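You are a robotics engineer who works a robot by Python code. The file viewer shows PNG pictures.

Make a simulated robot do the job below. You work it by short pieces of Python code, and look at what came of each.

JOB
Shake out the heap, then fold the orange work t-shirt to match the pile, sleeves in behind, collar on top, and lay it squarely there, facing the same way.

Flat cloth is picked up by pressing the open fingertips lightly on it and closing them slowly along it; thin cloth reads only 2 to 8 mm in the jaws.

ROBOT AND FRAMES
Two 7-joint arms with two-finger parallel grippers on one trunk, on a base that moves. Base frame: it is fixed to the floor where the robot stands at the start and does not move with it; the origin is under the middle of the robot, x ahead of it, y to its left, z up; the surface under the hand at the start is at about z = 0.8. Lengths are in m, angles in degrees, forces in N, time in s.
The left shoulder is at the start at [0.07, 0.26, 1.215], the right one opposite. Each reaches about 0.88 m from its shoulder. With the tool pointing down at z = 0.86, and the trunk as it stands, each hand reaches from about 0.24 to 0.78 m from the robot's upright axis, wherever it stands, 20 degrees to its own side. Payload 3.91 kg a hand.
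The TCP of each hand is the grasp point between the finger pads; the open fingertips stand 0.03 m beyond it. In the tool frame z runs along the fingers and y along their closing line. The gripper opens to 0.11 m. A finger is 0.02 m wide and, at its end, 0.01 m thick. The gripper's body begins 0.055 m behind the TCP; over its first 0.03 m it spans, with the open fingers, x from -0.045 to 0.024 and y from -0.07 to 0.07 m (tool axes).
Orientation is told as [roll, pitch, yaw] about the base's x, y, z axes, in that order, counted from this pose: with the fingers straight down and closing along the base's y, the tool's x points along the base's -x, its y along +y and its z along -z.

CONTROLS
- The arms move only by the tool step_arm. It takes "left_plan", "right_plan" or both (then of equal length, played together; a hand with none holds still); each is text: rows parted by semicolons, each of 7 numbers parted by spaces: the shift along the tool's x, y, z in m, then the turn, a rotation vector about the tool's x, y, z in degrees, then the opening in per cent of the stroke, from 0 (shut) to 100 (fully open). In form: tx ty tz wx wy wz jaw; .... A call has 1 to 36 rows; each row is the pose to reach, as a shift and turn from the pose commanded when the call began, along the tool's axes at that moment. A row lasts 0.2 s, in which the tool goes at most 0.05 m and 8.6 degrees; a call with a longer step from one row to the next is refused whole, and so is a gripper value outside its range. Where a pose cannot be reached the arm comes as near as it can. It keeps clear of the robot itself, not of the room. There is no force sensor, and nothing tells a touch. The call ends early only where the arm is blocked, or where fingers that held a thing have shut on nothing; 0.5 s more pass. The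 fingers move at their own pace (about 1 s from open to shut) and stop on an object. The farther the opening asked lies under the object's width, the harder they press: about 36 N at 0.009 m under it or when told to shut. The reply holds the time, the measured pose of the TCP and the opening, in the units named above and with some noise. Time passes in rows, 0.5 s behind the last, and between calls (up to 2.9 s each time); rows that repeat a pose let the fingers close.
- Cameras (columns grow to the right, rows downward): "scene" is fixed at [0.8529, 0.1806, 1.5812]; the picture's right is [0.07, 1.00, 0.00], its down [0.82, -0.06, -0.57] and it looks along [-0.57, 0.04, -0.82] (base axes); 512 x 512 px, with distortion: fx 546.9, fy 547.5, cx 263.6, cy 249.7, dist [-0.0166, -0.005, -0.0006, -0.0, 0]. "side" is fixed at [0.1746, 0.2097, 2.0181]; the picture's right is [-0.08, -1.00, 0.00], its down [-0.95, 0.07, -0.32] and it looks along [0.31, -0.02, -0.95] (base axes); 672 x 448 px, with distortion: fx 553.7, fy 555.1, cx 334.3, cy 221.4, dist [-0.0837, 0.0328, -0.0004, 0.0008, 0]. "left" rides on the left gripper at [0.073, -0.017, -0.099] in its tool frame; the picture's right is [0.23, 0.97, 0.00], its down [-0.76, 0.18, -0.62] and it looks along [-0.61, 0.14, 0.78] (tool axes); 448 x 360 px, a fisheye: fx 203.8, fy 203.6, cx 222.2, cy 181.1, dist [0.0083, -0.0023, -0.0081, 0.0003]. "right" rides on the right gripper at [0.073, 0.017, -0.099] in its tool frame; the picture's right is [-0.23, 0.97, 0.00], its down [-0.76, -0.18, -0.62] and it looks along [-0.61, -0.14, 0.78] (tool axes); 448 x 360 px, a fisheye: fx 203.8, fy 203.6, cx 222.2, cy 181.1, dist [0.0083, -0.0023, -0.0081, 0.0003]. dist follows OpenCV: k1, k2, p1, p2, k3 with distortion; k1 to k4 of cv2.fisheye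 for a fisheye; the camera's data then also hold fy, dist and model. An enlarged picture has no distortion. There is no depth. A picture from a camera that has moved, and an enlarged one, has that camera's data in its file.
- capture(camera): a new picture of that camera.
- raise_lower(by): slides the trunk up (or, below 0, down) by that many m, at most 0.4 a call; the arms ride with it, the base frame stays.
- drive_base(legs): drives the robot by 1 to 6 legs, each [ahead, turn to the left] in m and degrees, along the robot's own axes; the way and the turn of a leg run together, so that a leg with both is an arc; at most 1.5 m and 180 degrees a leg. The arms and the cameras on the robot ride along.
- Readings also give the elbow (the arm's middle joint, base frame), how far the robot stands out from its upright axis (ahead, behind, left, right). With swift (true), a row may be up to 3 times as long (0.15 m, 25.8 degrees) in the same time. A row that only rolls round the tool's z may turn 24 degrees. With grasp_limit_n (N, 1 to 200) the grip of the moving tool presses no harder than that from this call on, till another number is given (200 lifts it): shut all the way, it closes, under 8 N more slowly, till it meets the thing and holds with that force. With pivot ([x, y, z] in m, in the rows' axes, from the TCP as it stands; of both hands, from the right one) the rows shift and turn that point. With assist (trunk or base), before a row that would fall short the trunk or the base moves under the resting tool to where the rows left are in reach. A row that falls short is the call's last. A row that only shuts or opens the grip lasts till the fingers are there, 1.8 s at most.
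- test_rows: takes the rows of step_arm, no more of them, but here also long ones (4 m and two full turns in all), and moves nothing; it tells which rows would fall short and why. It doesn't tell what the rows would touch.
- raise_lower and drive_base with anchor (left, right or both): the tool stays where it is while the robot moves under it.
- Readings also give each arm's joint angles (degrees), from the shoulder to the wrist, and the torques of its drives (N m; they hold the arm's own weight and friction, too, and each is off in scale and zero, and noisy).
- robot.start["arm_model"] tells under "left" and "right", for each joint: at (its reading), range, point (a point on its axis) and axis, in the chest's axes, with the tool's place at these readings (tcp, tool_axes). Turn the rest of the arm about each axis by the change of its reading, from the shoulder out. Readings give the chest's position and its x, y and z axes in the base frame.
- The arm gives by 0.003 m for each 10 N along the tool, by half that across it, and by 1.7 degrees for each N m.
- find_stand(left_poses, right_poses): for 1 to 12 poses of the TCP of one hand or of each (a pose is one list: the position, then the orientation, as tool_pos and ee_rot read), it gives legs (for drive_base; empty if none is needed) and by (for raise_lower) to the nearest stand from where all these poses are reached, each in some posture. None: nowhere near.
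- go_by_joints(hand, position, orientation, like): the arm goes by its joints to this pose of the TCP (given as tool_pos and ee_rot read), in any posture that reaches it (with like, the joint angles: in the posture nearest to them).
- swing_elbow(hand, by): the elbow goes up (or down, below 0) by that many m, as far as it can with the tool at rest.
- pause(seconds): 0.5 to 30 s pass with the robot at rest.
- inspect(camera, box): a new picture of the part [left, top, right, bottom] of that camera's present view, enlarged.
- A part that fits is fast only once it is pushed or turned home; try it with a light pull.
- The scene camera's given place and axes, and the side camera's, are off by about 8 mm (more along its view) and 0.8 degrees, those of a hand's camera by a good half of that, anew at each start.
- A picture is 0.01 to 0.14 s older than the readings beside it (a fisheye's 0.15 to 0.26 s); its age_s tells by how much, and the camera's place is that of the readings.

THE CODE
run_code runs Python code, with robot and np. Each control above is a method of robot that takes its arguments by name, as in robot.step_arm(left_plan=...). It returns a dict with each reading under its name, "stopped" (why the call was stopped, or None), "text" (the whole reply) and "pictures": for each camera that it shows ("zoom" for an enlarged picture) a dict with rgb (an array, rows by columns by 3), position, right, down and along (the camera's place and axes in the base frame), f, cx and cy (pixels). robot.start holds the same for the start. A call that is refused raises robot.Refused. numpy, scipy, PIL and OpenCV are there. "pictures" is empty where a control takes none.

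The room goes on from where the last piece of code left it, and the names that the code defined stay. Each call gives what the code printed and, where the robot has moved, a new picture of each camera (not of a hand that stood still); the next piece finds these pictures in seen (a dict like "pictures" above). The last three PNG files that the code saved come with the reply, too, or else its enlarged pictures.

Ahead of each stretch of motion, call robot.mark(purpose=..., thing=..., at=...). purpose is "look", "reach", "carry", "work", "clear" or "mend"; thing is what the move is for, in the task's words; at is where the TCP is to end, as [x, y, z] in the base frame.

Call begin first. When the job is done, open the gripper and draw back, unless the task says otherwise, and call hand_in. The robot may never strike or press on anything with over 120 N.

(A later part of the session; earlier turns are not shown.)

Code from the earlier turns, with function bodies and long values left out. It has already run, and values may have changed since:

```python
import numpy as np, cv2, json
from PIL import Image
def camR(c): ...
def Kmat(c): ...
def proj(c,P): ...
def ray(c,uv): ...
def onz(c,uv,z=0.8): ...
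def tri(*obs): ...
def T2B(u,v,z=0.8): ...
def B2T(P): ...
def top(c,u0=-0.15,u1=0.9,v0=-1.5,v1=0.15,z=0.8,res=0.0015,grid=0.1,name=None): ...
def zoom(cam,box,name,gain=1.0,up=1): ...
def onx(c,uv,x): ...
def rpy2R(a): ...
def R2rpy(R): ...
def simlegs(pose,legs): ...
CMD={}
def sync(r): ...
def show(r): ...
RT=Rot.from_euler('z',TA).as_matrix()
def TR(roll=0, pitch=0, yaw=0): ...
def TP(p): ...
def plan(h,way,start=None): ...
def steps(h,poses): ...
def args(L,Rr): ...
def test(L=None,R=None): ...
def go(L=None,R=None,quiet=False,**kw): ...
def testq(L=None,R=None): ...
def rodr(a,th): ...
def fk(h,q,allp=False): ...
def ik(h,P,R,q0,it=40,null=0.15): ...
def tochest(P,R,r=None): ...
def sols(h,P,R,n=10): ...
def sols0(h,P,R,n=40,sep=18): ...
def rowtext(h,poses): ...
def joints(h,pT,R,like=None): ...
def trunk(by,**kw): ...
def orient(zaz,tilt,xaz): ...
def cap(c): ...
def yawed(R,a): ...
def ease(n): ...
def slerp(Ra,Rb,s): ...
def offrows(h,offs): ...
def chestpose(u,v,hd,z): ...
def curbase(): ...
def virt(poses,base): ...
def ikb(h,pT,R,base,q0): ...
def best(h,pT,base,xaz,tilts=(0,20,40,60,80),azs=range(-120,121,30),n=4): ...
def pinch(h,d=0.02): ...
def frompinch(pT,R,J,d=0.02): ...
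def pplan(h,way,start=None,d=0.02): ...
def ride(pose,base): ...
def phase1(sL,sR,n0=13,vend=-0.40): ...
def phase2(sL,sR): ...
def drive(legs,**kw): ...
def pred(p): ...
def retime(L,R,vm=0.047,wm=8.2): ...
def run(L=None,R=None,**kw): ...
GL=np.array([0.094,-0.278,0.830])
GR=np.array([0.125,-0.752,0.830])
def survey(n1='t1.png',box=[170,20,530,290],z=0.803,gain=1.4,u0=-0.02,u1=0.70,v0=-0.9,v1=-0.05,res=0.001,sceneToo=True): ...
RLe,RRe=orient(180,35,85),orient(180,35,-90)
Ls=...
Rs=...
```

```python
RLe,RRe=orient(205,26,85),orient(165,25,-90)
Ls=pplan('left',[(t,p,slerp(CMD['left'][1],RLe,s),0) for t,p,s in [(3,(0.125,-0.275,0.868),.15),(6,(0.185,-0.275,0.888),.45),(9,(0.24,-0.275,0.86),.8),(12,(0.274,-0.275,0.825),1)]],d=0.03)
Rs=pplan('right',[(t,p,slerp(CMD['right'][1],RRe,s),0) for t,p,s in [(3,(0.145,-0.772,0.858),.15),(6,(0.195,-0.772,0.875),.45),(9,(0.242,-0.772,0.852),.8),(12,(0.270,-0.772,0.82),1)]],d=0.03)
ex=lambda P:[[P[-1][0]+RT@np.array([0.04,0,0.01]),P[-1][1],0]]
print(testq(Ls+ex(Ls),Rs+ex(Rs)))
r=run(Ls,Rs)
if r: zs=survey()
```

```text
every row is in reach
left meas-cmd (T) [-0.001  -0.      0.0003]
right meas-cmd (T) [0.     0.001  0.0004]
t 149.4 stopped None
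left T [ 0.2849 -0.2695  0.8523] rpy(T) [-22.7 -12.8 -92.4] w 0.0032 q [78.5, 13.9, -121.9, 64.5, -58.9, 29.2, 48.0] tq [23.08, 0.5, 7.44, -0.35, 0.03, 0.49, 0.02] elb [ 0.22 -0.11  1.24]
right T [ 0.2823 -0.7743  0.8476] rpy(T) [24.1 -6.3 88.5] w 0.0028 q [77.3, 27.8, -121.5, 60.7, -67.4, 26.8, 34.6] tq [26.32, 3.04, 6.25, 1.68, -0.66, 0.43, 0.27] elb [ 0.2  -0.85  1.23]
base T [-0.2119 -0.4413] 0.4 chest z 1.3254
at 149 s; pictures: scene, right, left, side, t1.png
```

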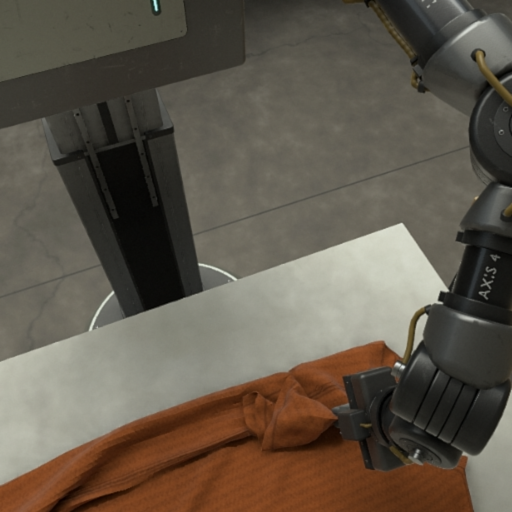

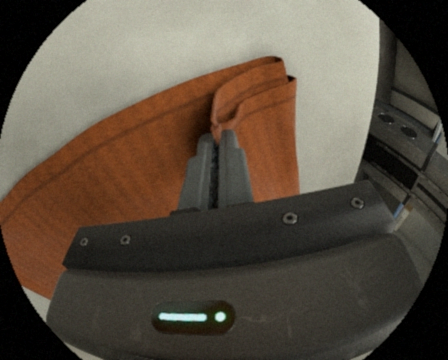

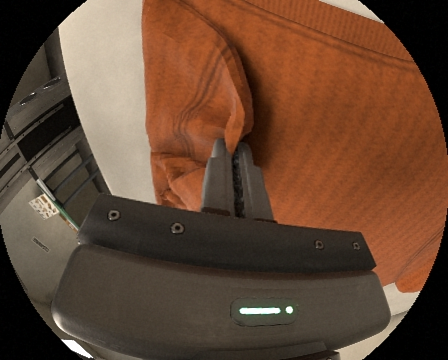

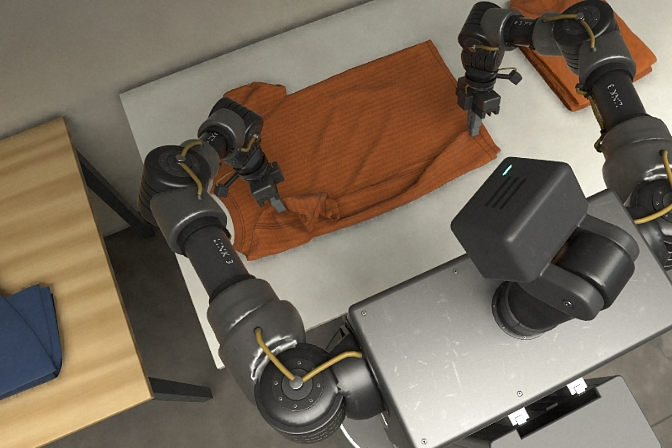

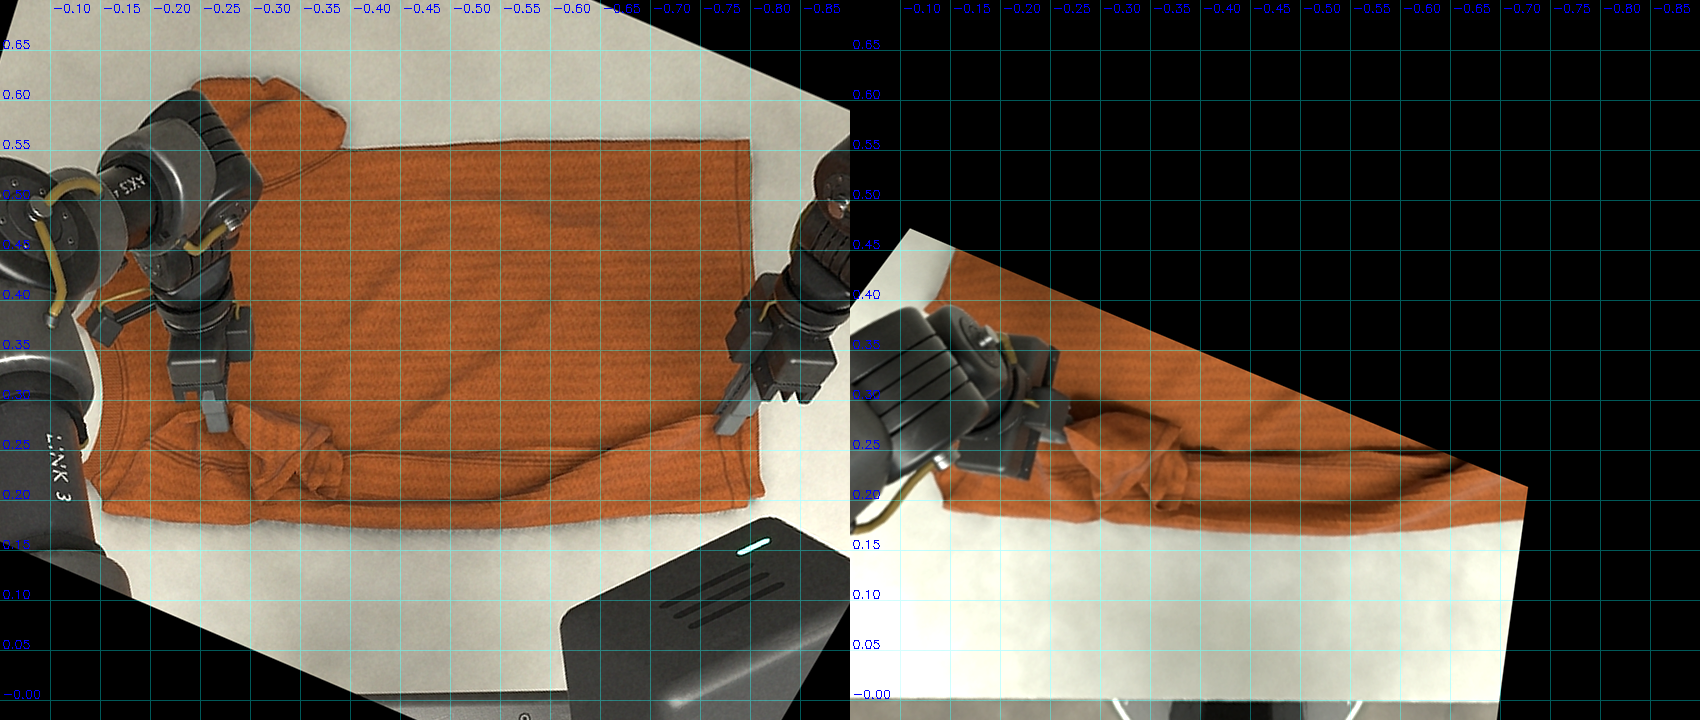

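```python
za=zoom('side',[265,165,405,260],'a.png',1.5,2)
zb=zoom('scene',[170,325,370,505],'b.png',1.7,1.8)
zc=zoom('right',[180,40,320,180],'c.png',1.8,2)
```

```text
at 149 s; pictures: a.png, b.png, c.png
```

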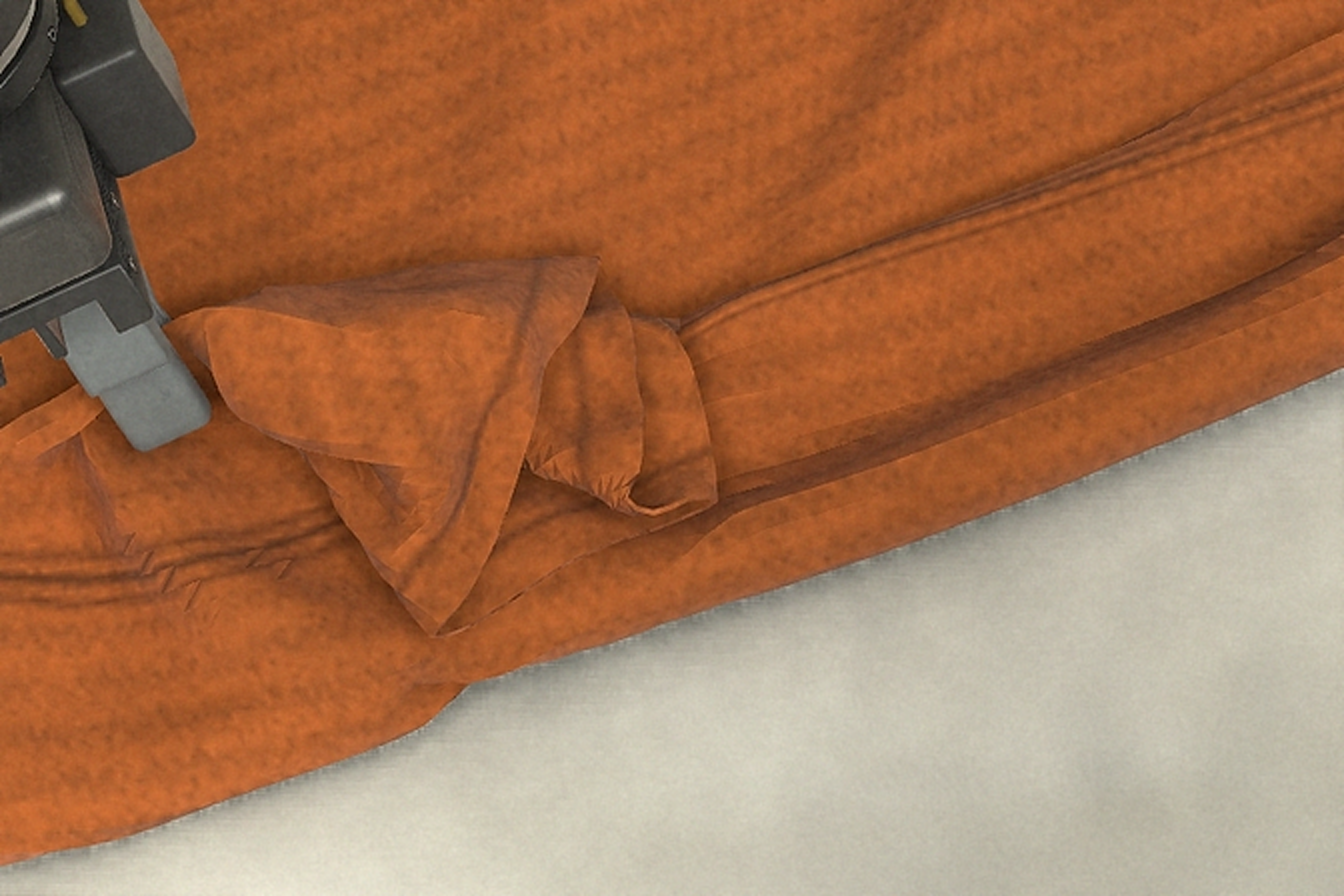

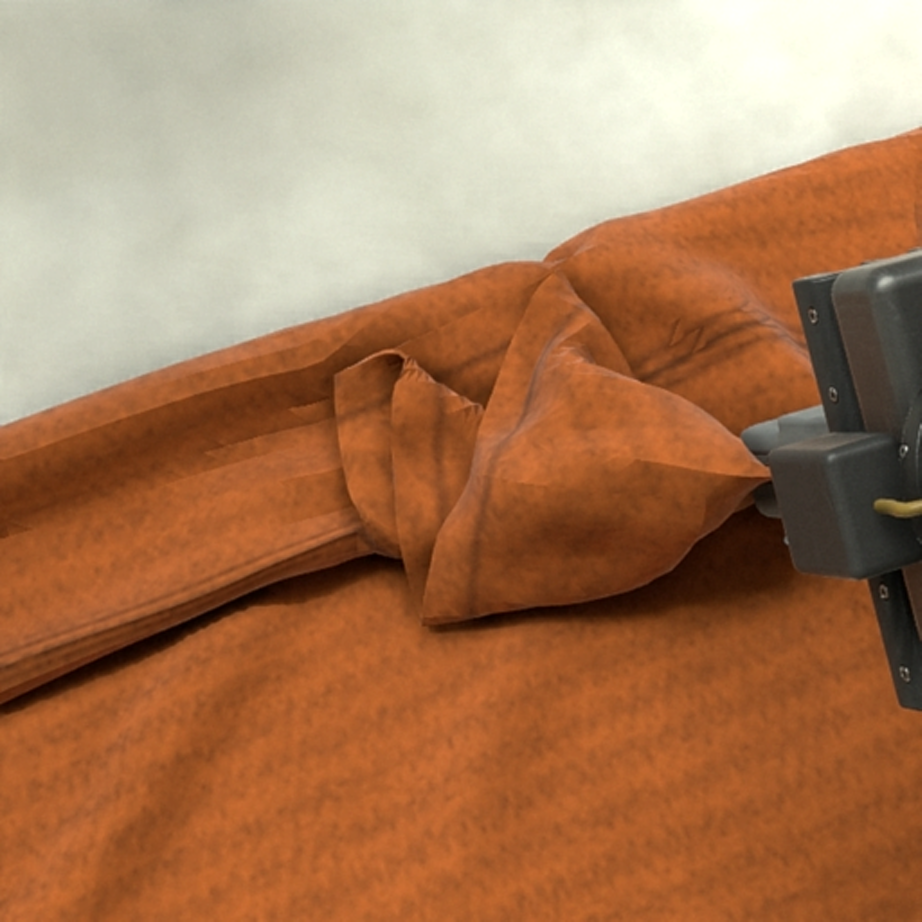

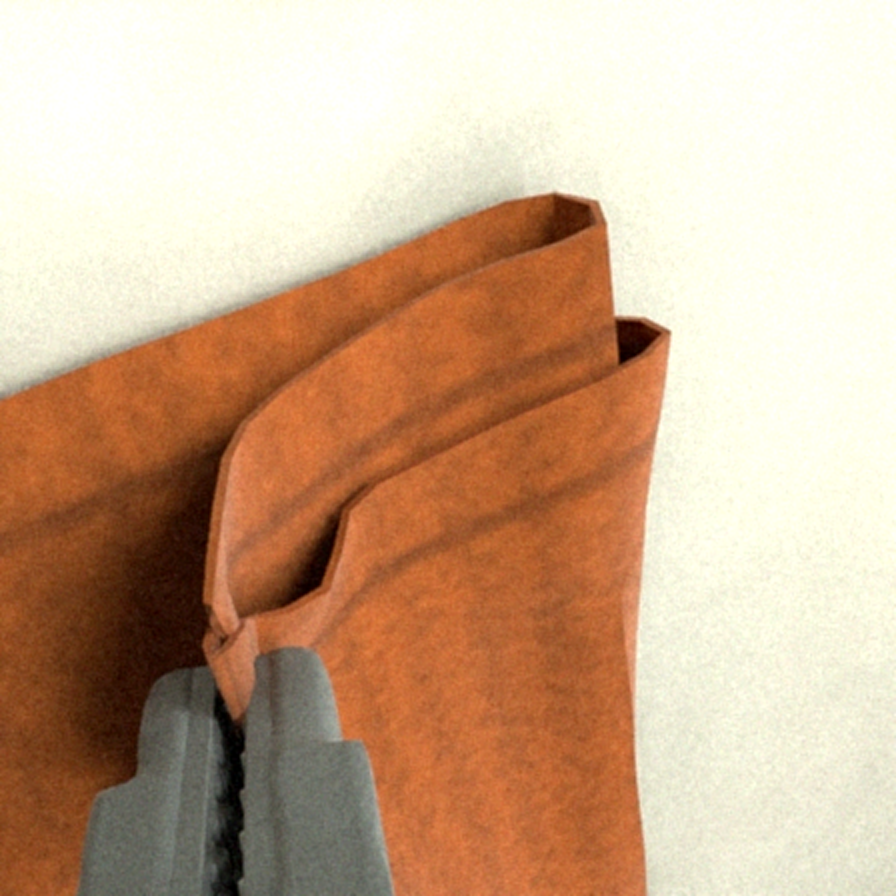

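```python
for nm,a,b in [('A',(600,258),(423,625)),('B',(440,635),(553,275)),('D',(716,500),(335,376)),('pit',(680,322),(375,553)),('C',(628,498),(405,357))]:
    p,e=tri((za,np.array(a)/2),(zb,np.array(b)/1.8)); print(nm,B2T(p),e)
pl=B2T(CMD['left'][0]); zl=RT.T@CMD['left'][1][:,2]
Ls=plan('left',[(2,pl,None,20),(3,pl,None,22),(6,pl-0.035*zl+[0.012,0,0],None,30),(10,(0.305,-0.31,0.925),orient(0,0,70),40)])
robot.mark(purpose='mend',thing='near sleeve of the orange work t-shirt (draw it flat)',at=TP((0.29,-0.36,0.85)).tolist())
r=run(Ls)
```

```text
A [ 0.2722 -0.382   0.799 ] [0.0018352631161455027, 0.0018352631161455593]
B [ 0.1918 -0.3048  0.8167] [0.0031807731709945337, 0.003180773170994557]
D [ 0.1964 -0.3804  0.8174] [0.002107157453489437, 0.002107157453489383]
pit [ 0.2474 -0.3903  0.805 ] [0.004432938927005668, 0.004432938927005708]
C [ 0.2023 -0.3594  0.8271] [0.0024092743673653017, 0.0024092743673653104]
left meas-cmd (T) [-0.      0.0006 -0.0001]
t 157.1 stopped None
left T [ 0.305  -0.3094  0.9249] rpy(T) [   0.1    0.1 -110.2] w 0.0444 q [90.7, 12.4, -121.3, 91.0, -58.9, 0.0, 57.6] tq [21.9, 0.19, 8.76, -0.69, 0.21, 0.21, -0.11] elb [ 0.23 -0.12  1.31]
right T [ 0.2828 -0.7739  0.8476] rpy(T) [24.1 -6.3 88.5] w 0.0028 q [77.5, 28.0, -121.4, 61.1, -67.5, 26.7, 34.8] tq [25.52, 3.15, 5.35, 1.1, -0.87, 0.42, 0.24] elb [ 0.2  -0.85  1.23]
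base T [-0.2119 -0.4413] 0.4 chest z 1.3241
at 157 s; pictures: scene, left, side
```

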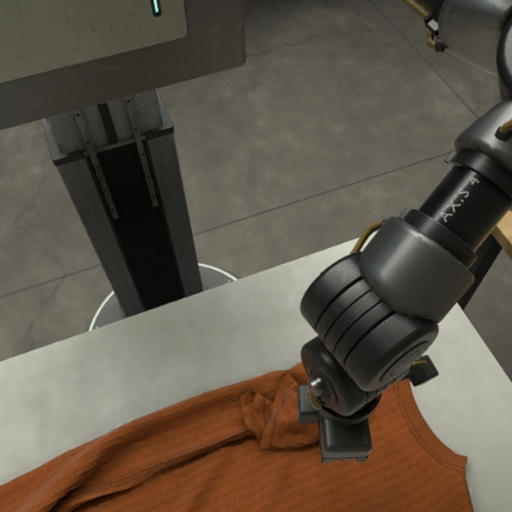

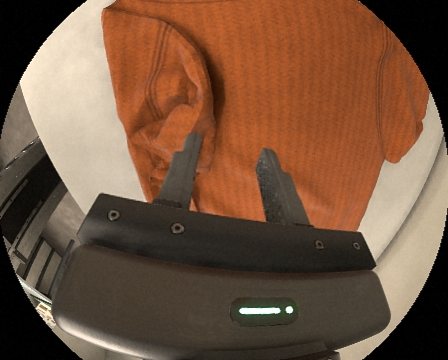

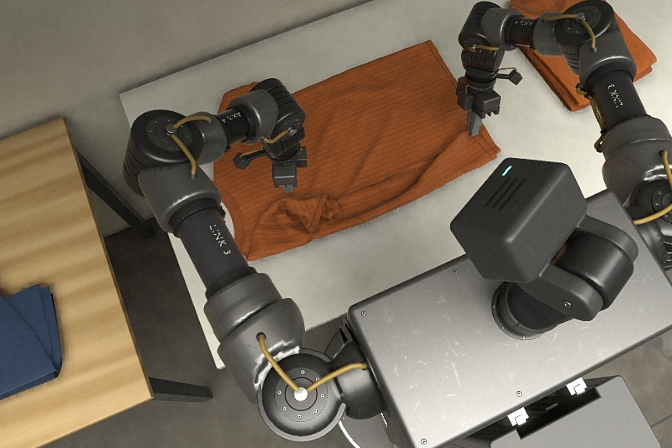

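```python
za=zoom('side',[245,175,355,255],'a.png',1.5,2)
zc=zoom('left',[95,20,275,205],'c.png',1.3,2)
a=top(za,u0=0.15,u1=0.35,v0=-0.45,v1=-0.13,z=0.815,res=0.0005,grid=0.05)
b=top(zc,u0=0.15,u1=0.35,v0=-0.45,v1=-0.13,z=0.815,res=0.0005,grid=0.05)
Image.fromarray(np.clip(np.hstack([a,b])*1.35,0,255).astype(np.uint8)).save('t2.png')
```

```text
at 157 s; pictures: a.png, c.png, t2.png
```

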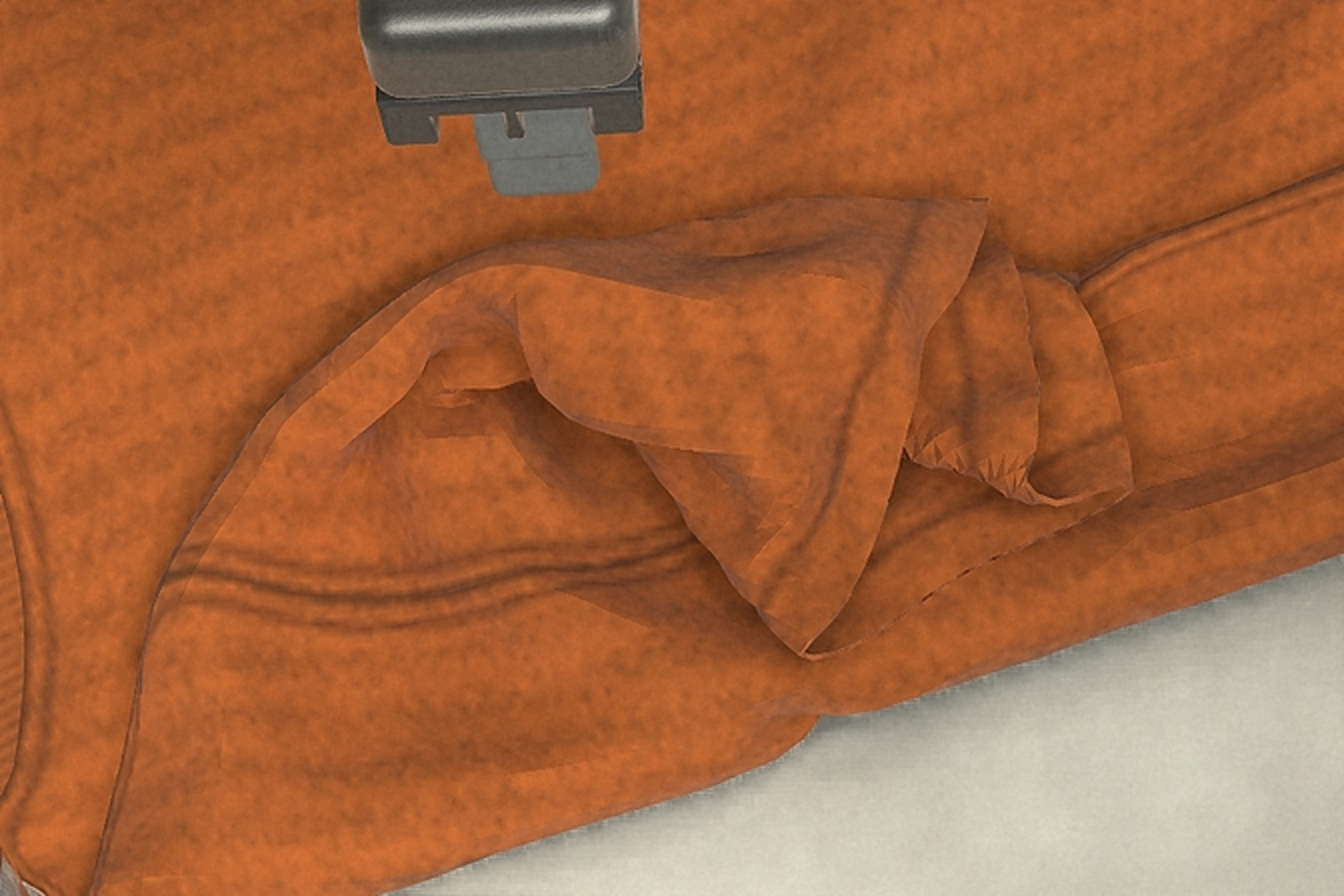

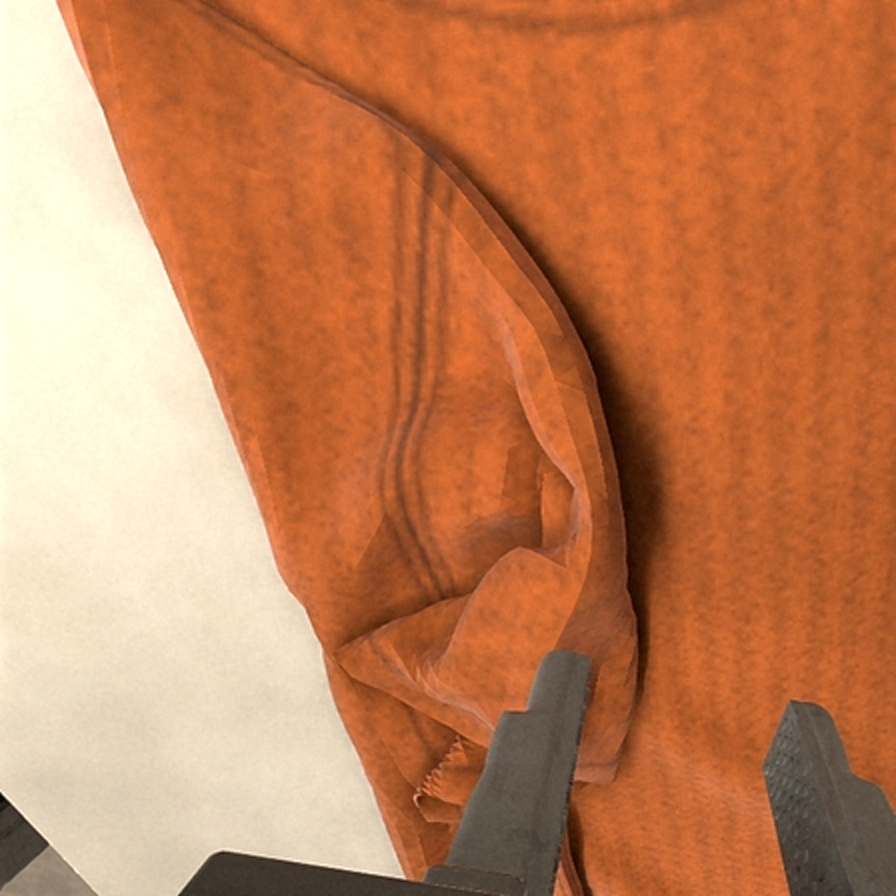

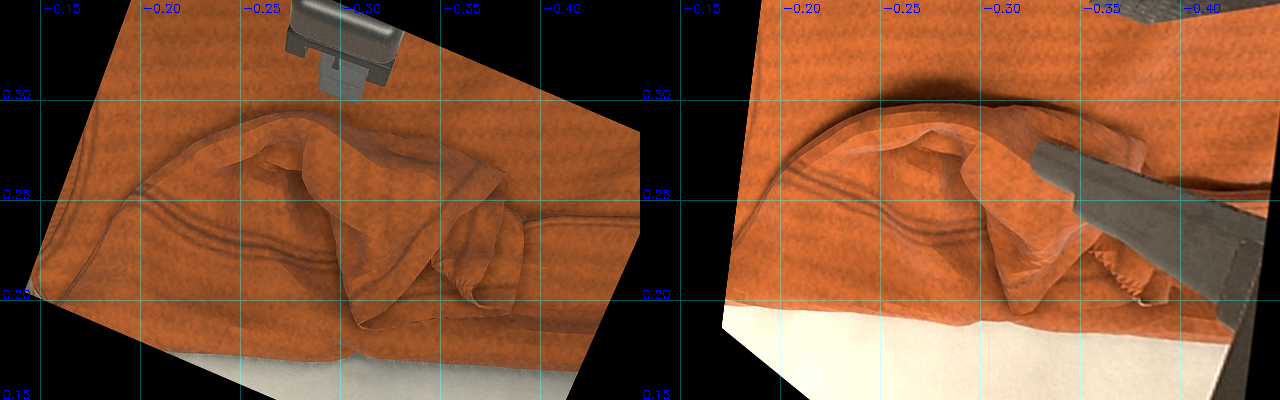

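```python
RLs=orient(0,0,82)
G=np.array([0.276,-0.343,0.8415])
Ls=plan('left',[(3,G+[0.002,0.003,0.035],RLs,47),(6,G,RLs,47)])
Ls+=plan('left',[(5,None,None,0),(7,None,None,0)],start=Ls[-1])
Ls+=plan('left',[(5,(0.282,-0.328,0.93),None,0)],start=Ls[-1])
r=run(Ls)
za=zoom('side',[225,150,405,270],'a.png',1.5,2)
zc=zoom('left',[115,30,305,210],'c.png',1.3,2)
```

```text
left meas-cmd (T) [-0.0011  0.0002  0.    ]
t 167.0 stopped None
left T [ 0.2809 -0.3278  0.93  ] rpy(T) [  0.2   0.  -98. ] w 0.0039 q [89.5, 11.7, -118.3, 95.2, -61.7, -3.2, 74.2] tq [21.47, -0.08, 8.85, -0.16, 0.0, 0.21, -0.08] elb [ 0.23 -0.13  1.31]
right T [ 0.2824 -0.7742  0.8477] rpy(T) [24.  -6.3 88.5] w 0.0028 q [77.9, 27.5, -123.7, 61.3, -65.6, 27.9, 35.8] tq [26.34, 3.92, 5.92, 1.58, -0.75, 0.4, 0.26] elb [ 0.2  -0.85  1.24]
base T [-0.2119 -0.4413] 0.4 chest z 1.3267
at 167 s; pictures: scene, left, side, a.png, c.png
```

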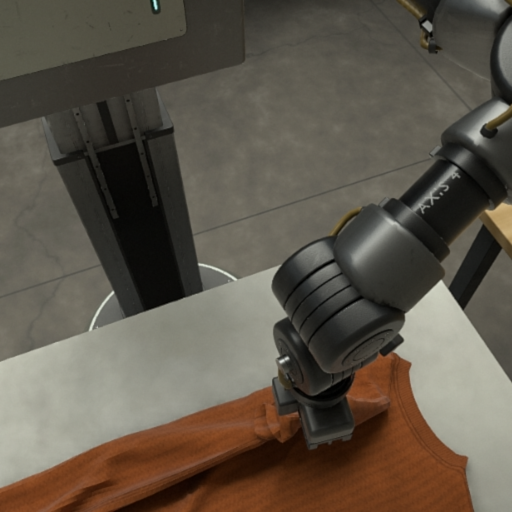

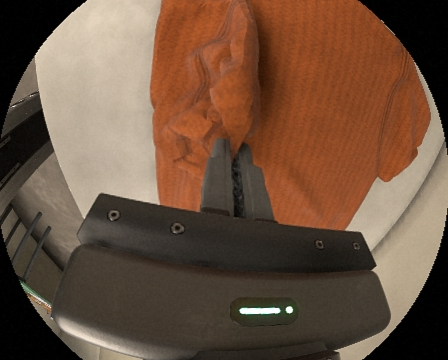

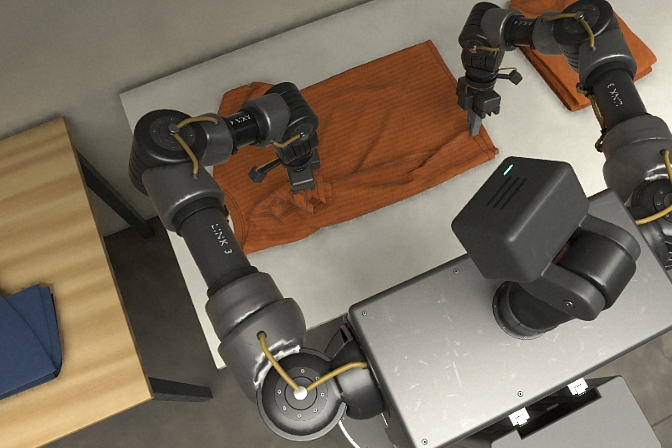

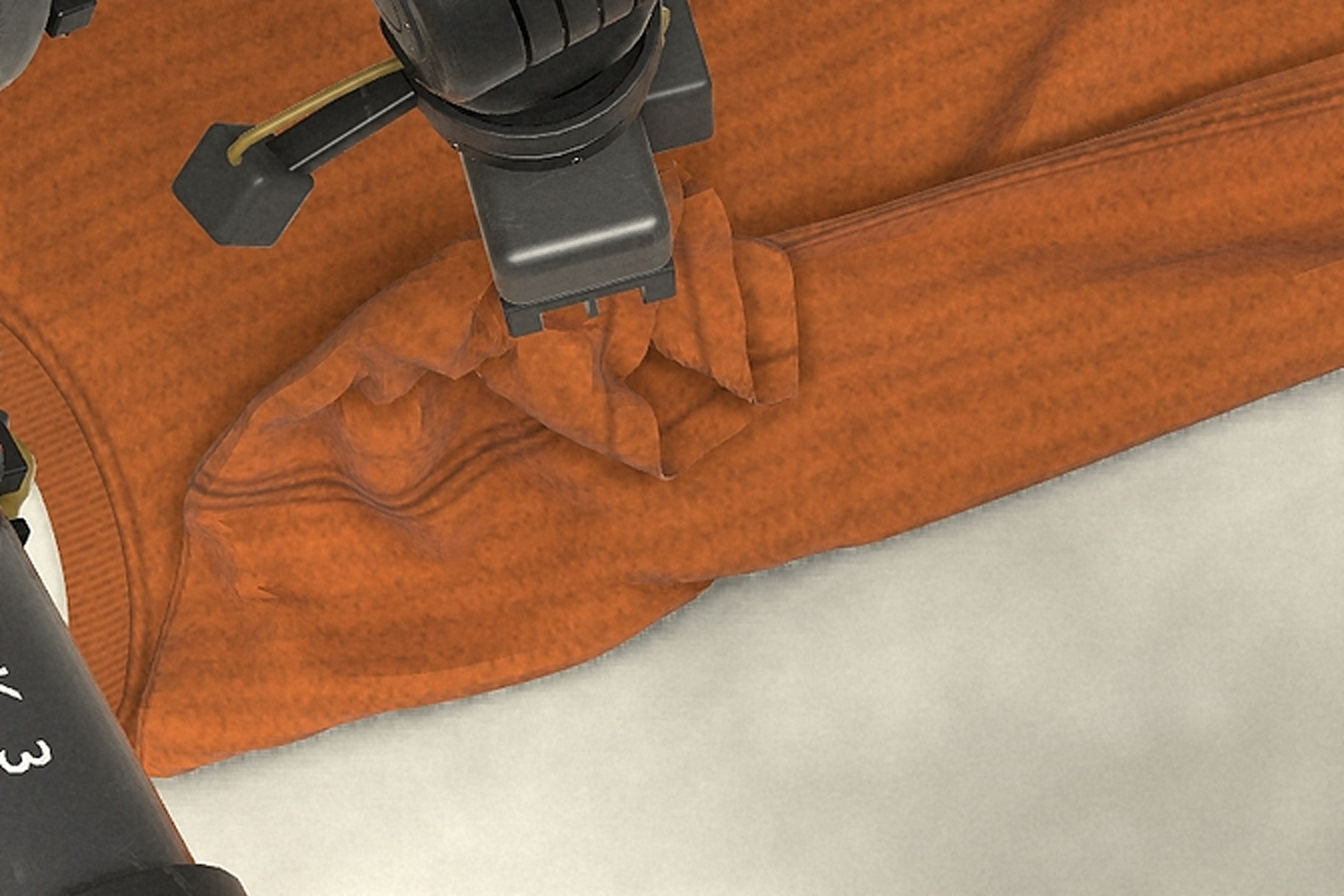

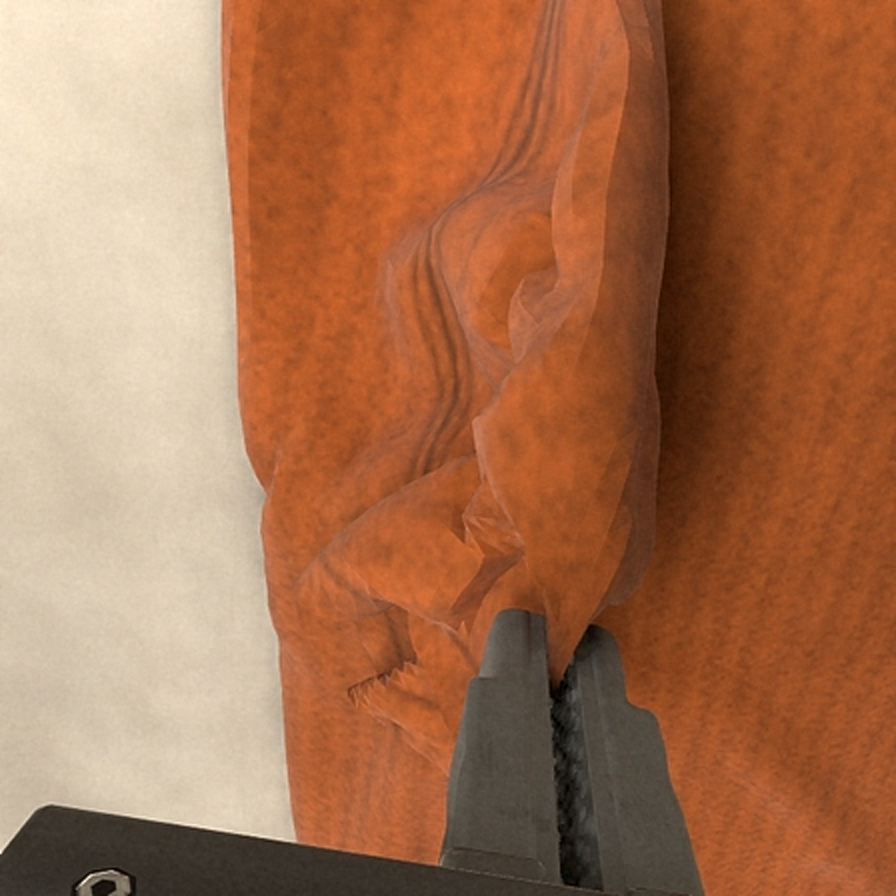

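```python
Ls=pplan('left',[(3,(0.298,-0.335,0.862),orient(190,8,82),0),(6,(0.310,-0.340,0.822),orient(195,15,82),0)],d=0.03)
Rs=pplan('right',[(6,(0.273,-0.777,0.816),None,0)],d=0.03)
r=run(Ls,Rs)
zs=survey()
za=zoom('side',[225,150,405,270],'a.png',1.5,2)
```

```text
left meas-cmd (T) [-0.0002 -0.0001 -0.0002]
right meas-cmd (T) [ 0.0002  0.0003 -0.0006]
t 169.0 stopped None
left T [ 0.3173 -0.3381  0.8508] rpy(T) [-13.9  -5.9 -97.5] w 0.0039 q [79.1, 2.2, -123.3, 58.6, -59.2, 21.6, 52.0] tq [23.0, -0.71, 7.1, -0.6, 0.1, 0.37, 0.0] elb [ 0.23 -0.19  1.24]
right T [ 0.2855 -0.78    0.8426] rpy(T) [24.1 -6.4 88.5] w 0.0028 q [77.4, 26.9, -124.5, 58.8, -65.3, 29.2, 34.3] tq [25.54, 3.09, 4.92, 0.88, -0.69, 0.34, 0.24] elb [ 0.2  -0.85  1.23]
base T [-0.2119 -0.4413] 0.4 chest z 1.3267
at 169 s; pictures: scene, right, left, side, t1.png, a.png
```

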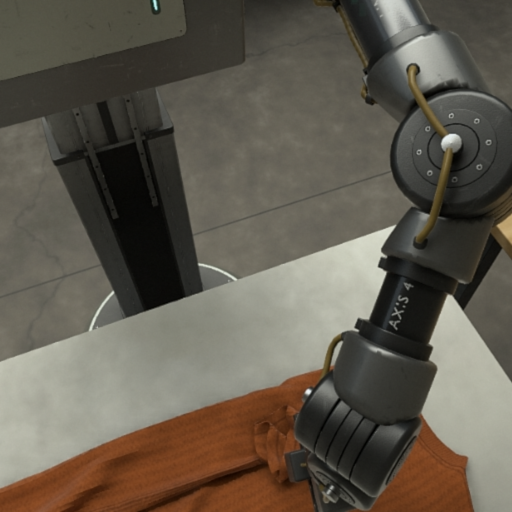

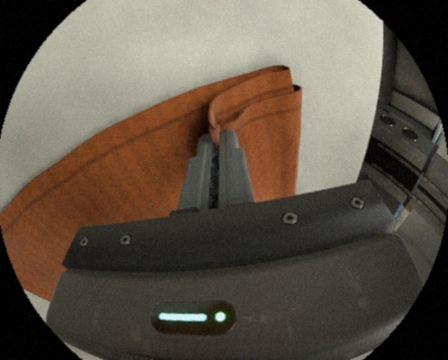

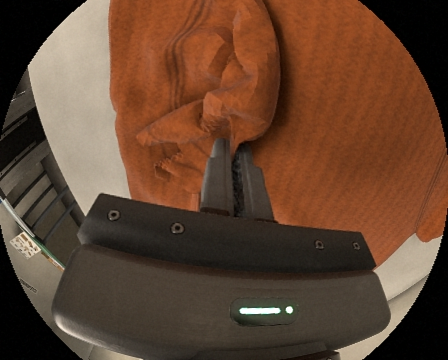

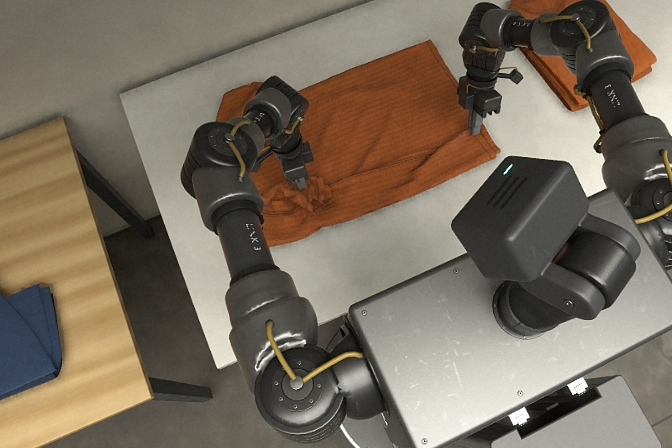

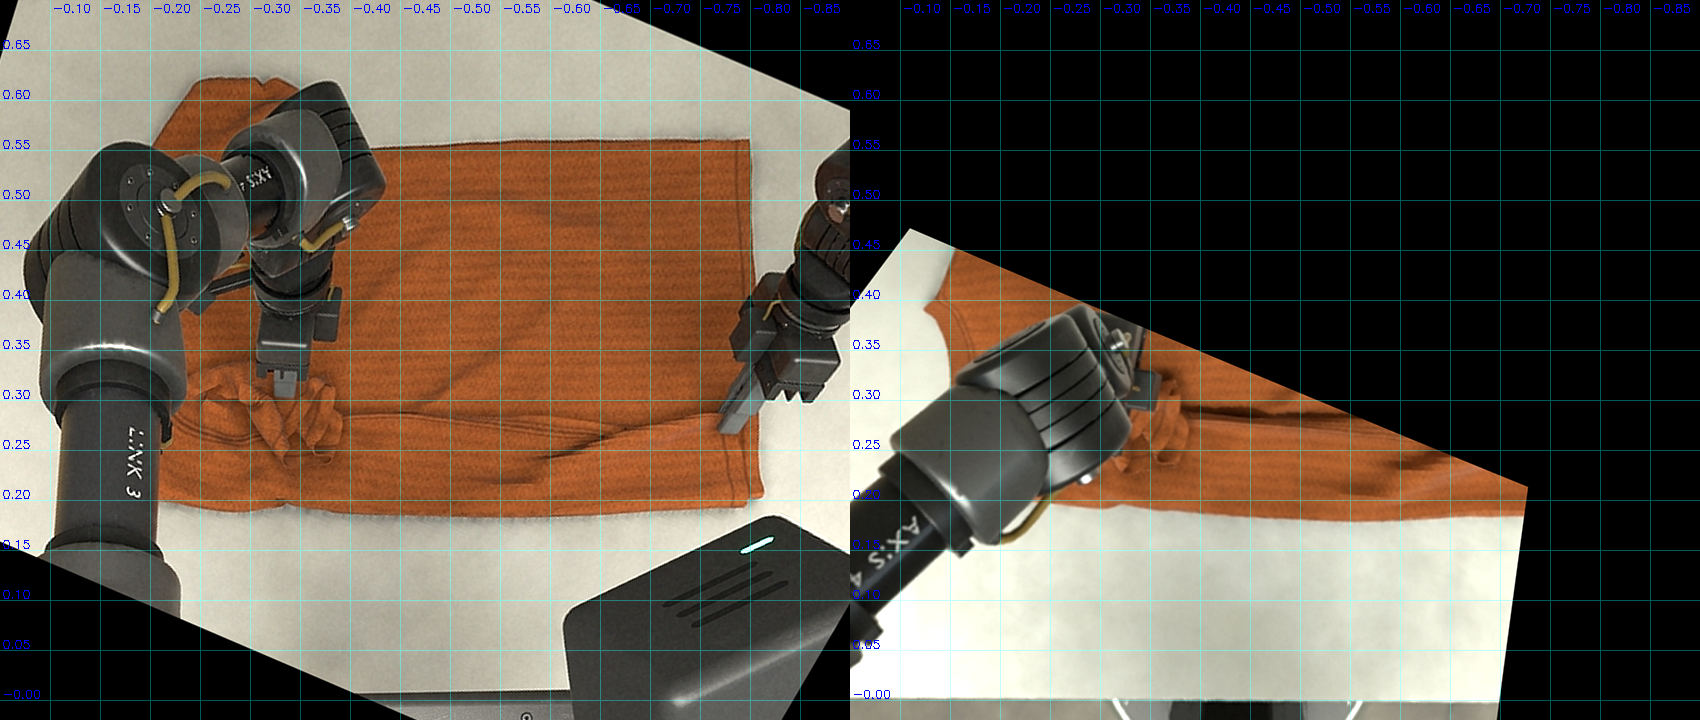

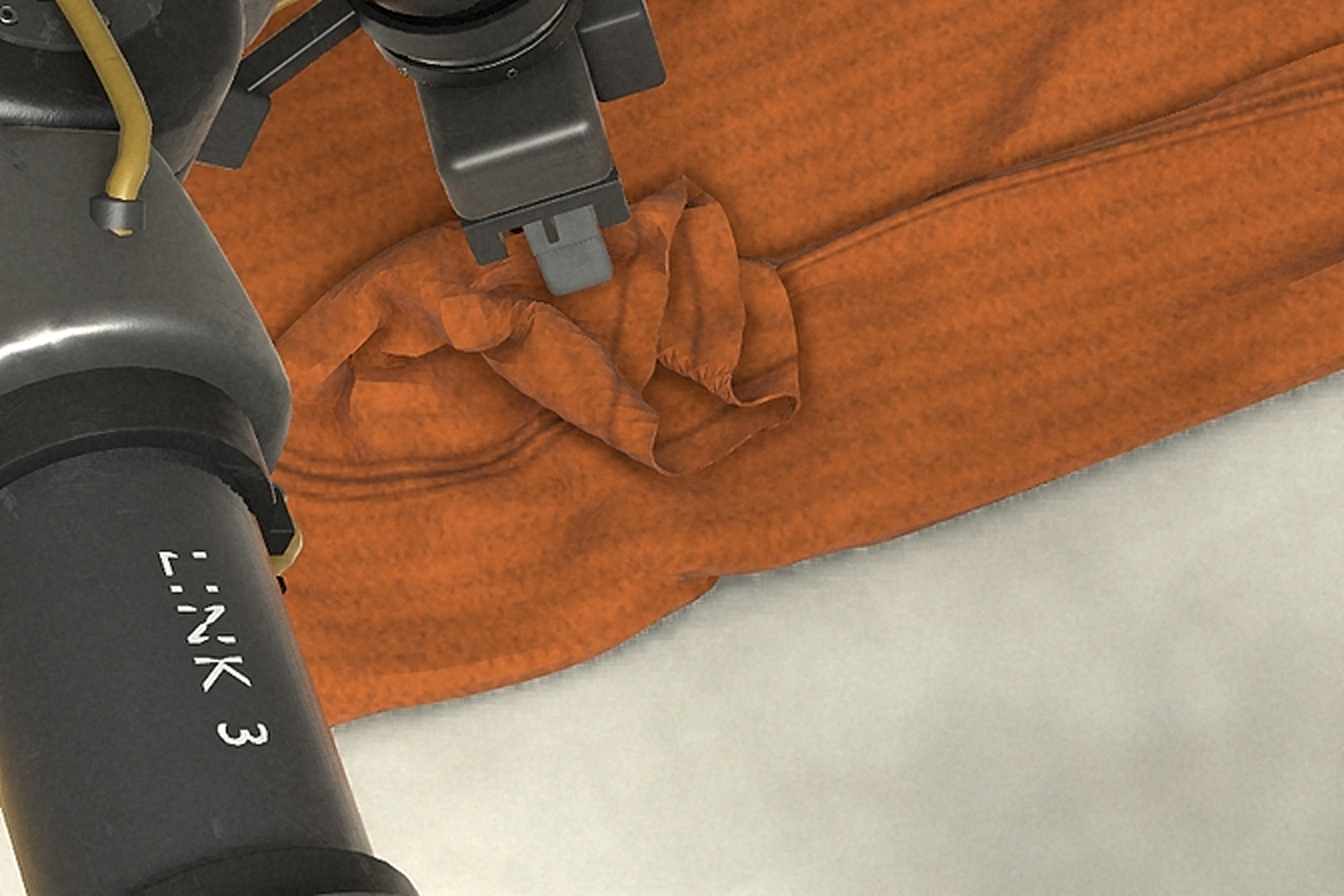

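```python
pl=B2T(CMD['left'][0]); zl=RT.T@CMD['left'][1][:,2]
Ls=plan('left',[(2,pl,None,18),(3,pl,None,20),(6,pl-0.04*zl,None,28),(10,(0.255,-0.345,0.92),orient(0,0,90),36)])
r=run(Ls)
za=zoom('side',[245,165,355,245],'a.png',1.5,2)
zc=zoom('left',[150,20,320,190],'c.png',1.3,2)
a=top(za,u0=0.17,u1=0.37,v0=-0.45,v1=-0.13,z=0.815,res=0.0005,grid=0.05)
b=top(zc,u0=0.17,u1=0.37,v0=-0.45,v1=-0.13,z=0.815,res=0.0005,grid=0.05)
Image.fromarray(np.clip(np.hstack([a,b])*1.35,0,255).astype(np.uint8)).save('t2.png')
```

```text
left meas-cmd (T) [-0.0002 -0.      0.0005]
t 172.0 stopped None
left T [ 0.2548 -0.345   0.9205] rpy(T) [  0.1  -0.3 -89.9] w 0.0398 q [86.7, 10.8, -115.5, 98.5, -64.3, -7.0, 86.3] tq [20.36, -0.82, 8.7, 0.51, 0.19, 0.22, -0.08] elb [ 0.23 -0.14  1.29]
right T [ 0.2856 -0.7798  0.8428] rpy(T) [24.1 -6.4 88.5] w 0.0028 q [77.6, 27.1, -124.4, 59.1, -65.4, 29.0, 34.4] tq [26.39, 3.54, 5.22, 0.76, -0.78, 0.42, 0.2] elb [ 0.2  -0.85  1.23]
base T [-0.2119 -0.4413] 0.4 chest z 1.3251
at 172 s; pictures: scene, left, side, a.png, c.png, t2.png
```

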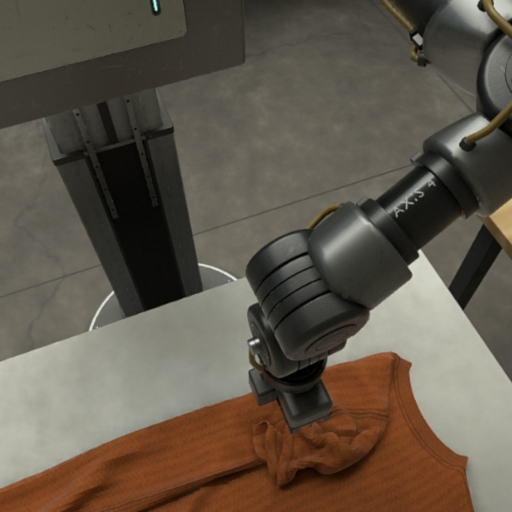

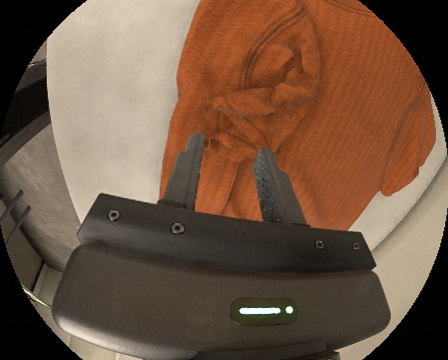

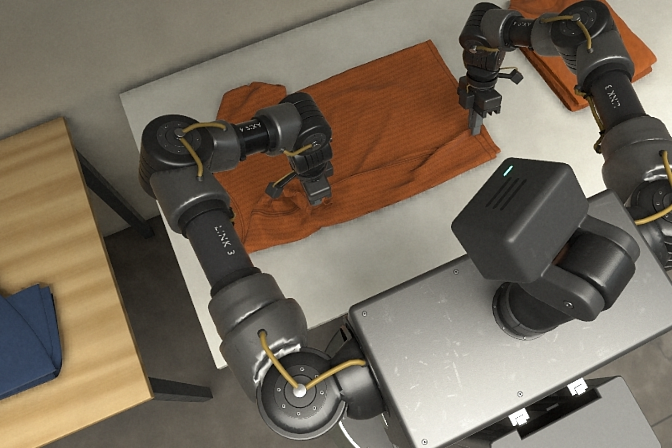

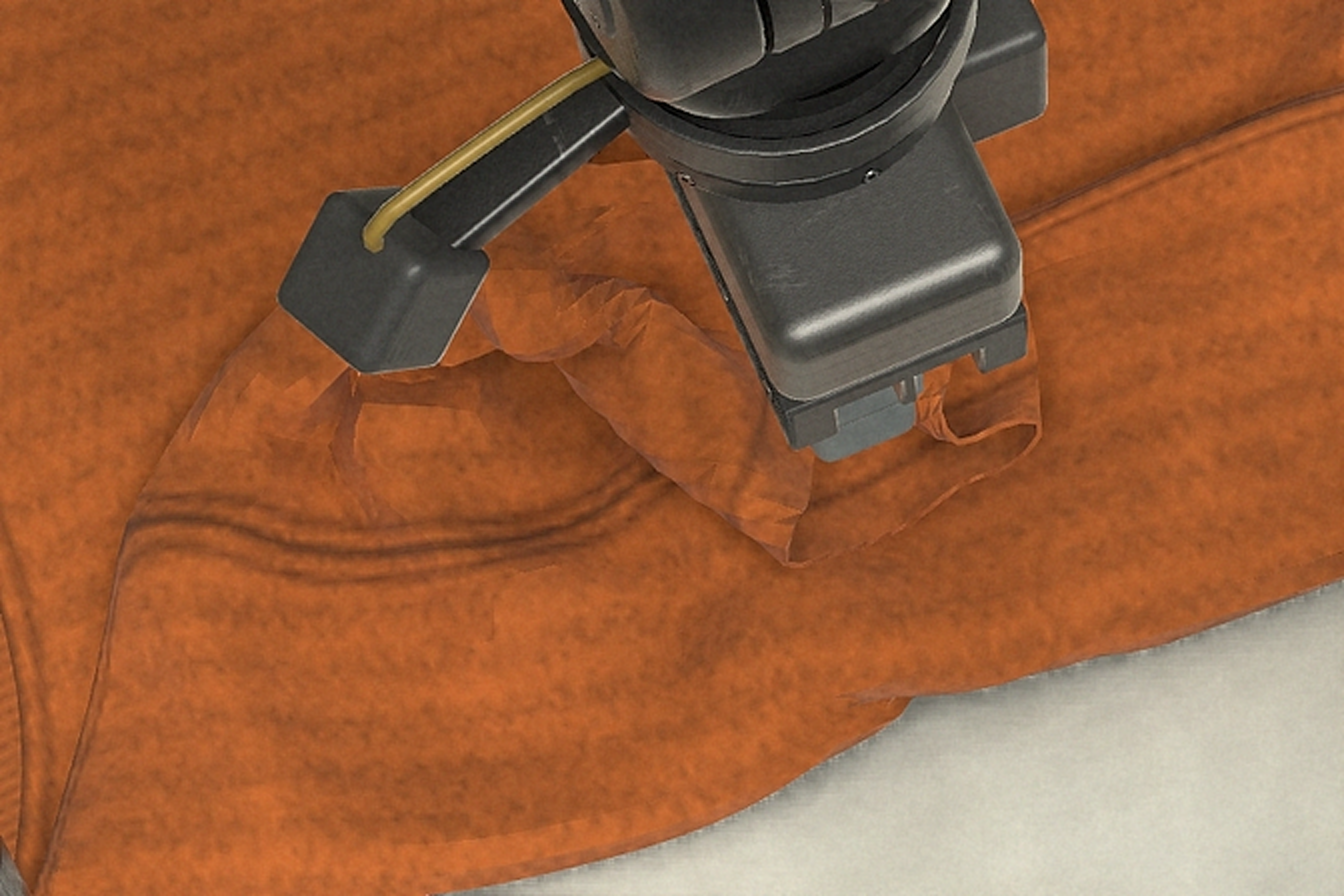

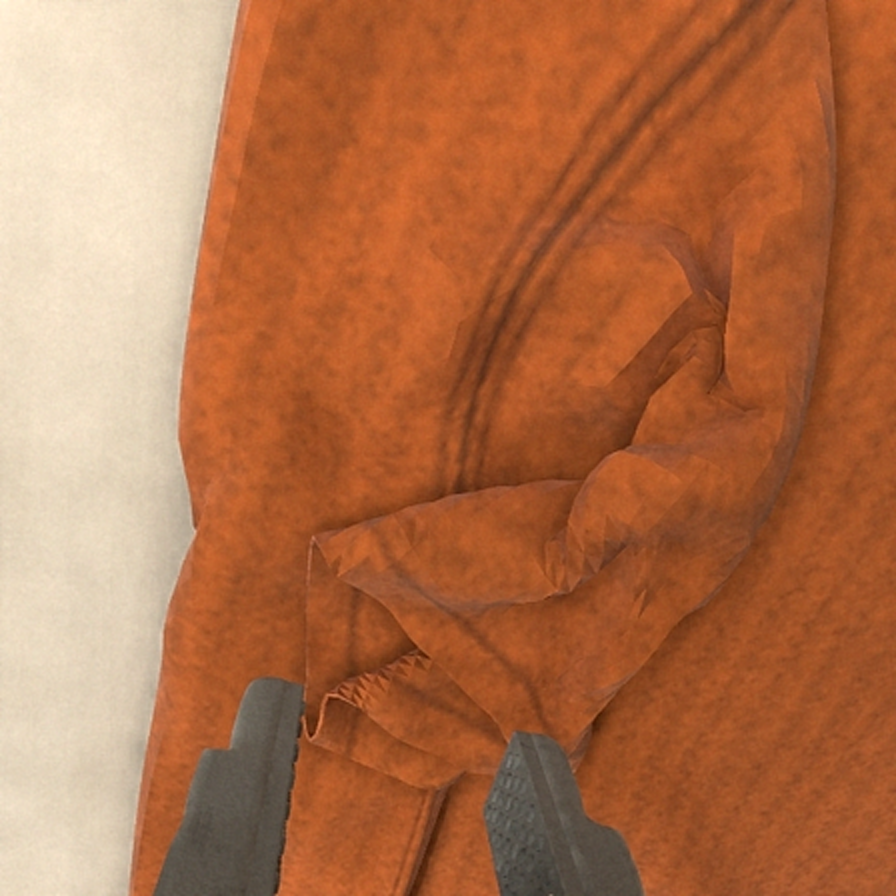

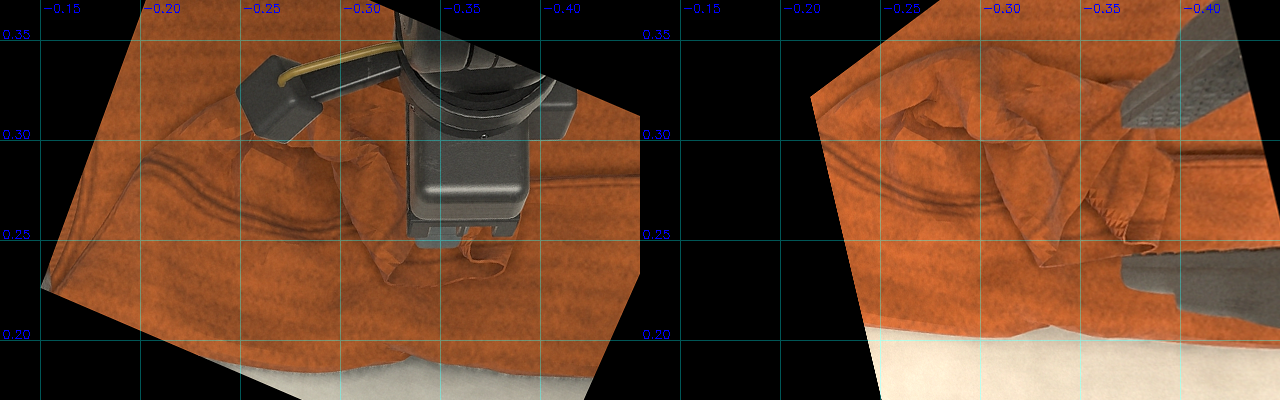

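```python
print(B2T(tri((za,(793/2,566/2)),(zc,(313/2,536/2)))[0]))
G=np.array([0.247,-0.338,0.8415])
Ls=plan('left',[(3,G+[0,0,0.03],None,36),(5,G,None,36)])
Ls+=plan('left',[(5,None,None,0),(7,None,None,0)],start=Ls[-1])
Ls+=plan('left',[(3,(0.247,-0.34,0.90),None,0),(8,(0.21,-0.345,0.995),None,0)],start=Ls[-1])
r=run(Ls)
za=zoom('side',[225,150,405,270],'a.png',1.5,2)
zb=zoom('scene',[200,260,440,500],'b.png',1.7,1.8)
zc=zoom('left',[115,30,305,210],'c.png',1.3,2)
```

```text
[ 0.2348 -0.3289  0.8027]
left meas-cmd (T) [-0.0003 -0.0003  0.0002]
t 178.0 stopped None
left T [ 0.2097 -0.3453  0.9952] rpy(T) [  0.    0.  -89.9] w 0.003 q [95.4, 12.0, -111.4, 115.4, -69.4, -3.7, 101.1] tq [18.86, -0.13, 8.77, 0.04, 0.06, 0.26, -0.1] elb [ 0.23 -0.13  1.35]
right T [ 0.2854 -0.78    0.8431] rpy(T) [24.  -6.4 88.5] w 0.0028 q [78.0, 27.4, -124.2, 59.8, -65.7, 28.8, 34.6] tq [25.02, 2.99, 5.26, 0.85, -0.65, 0.41, 0.15] elb [ 0.2  -0.85  1.23]
base T [-0.2119 -0.4413] 0.4 chest z 1.3217
at 179 s; pictures: scene, left, side, a.png, b.png, c.png
```

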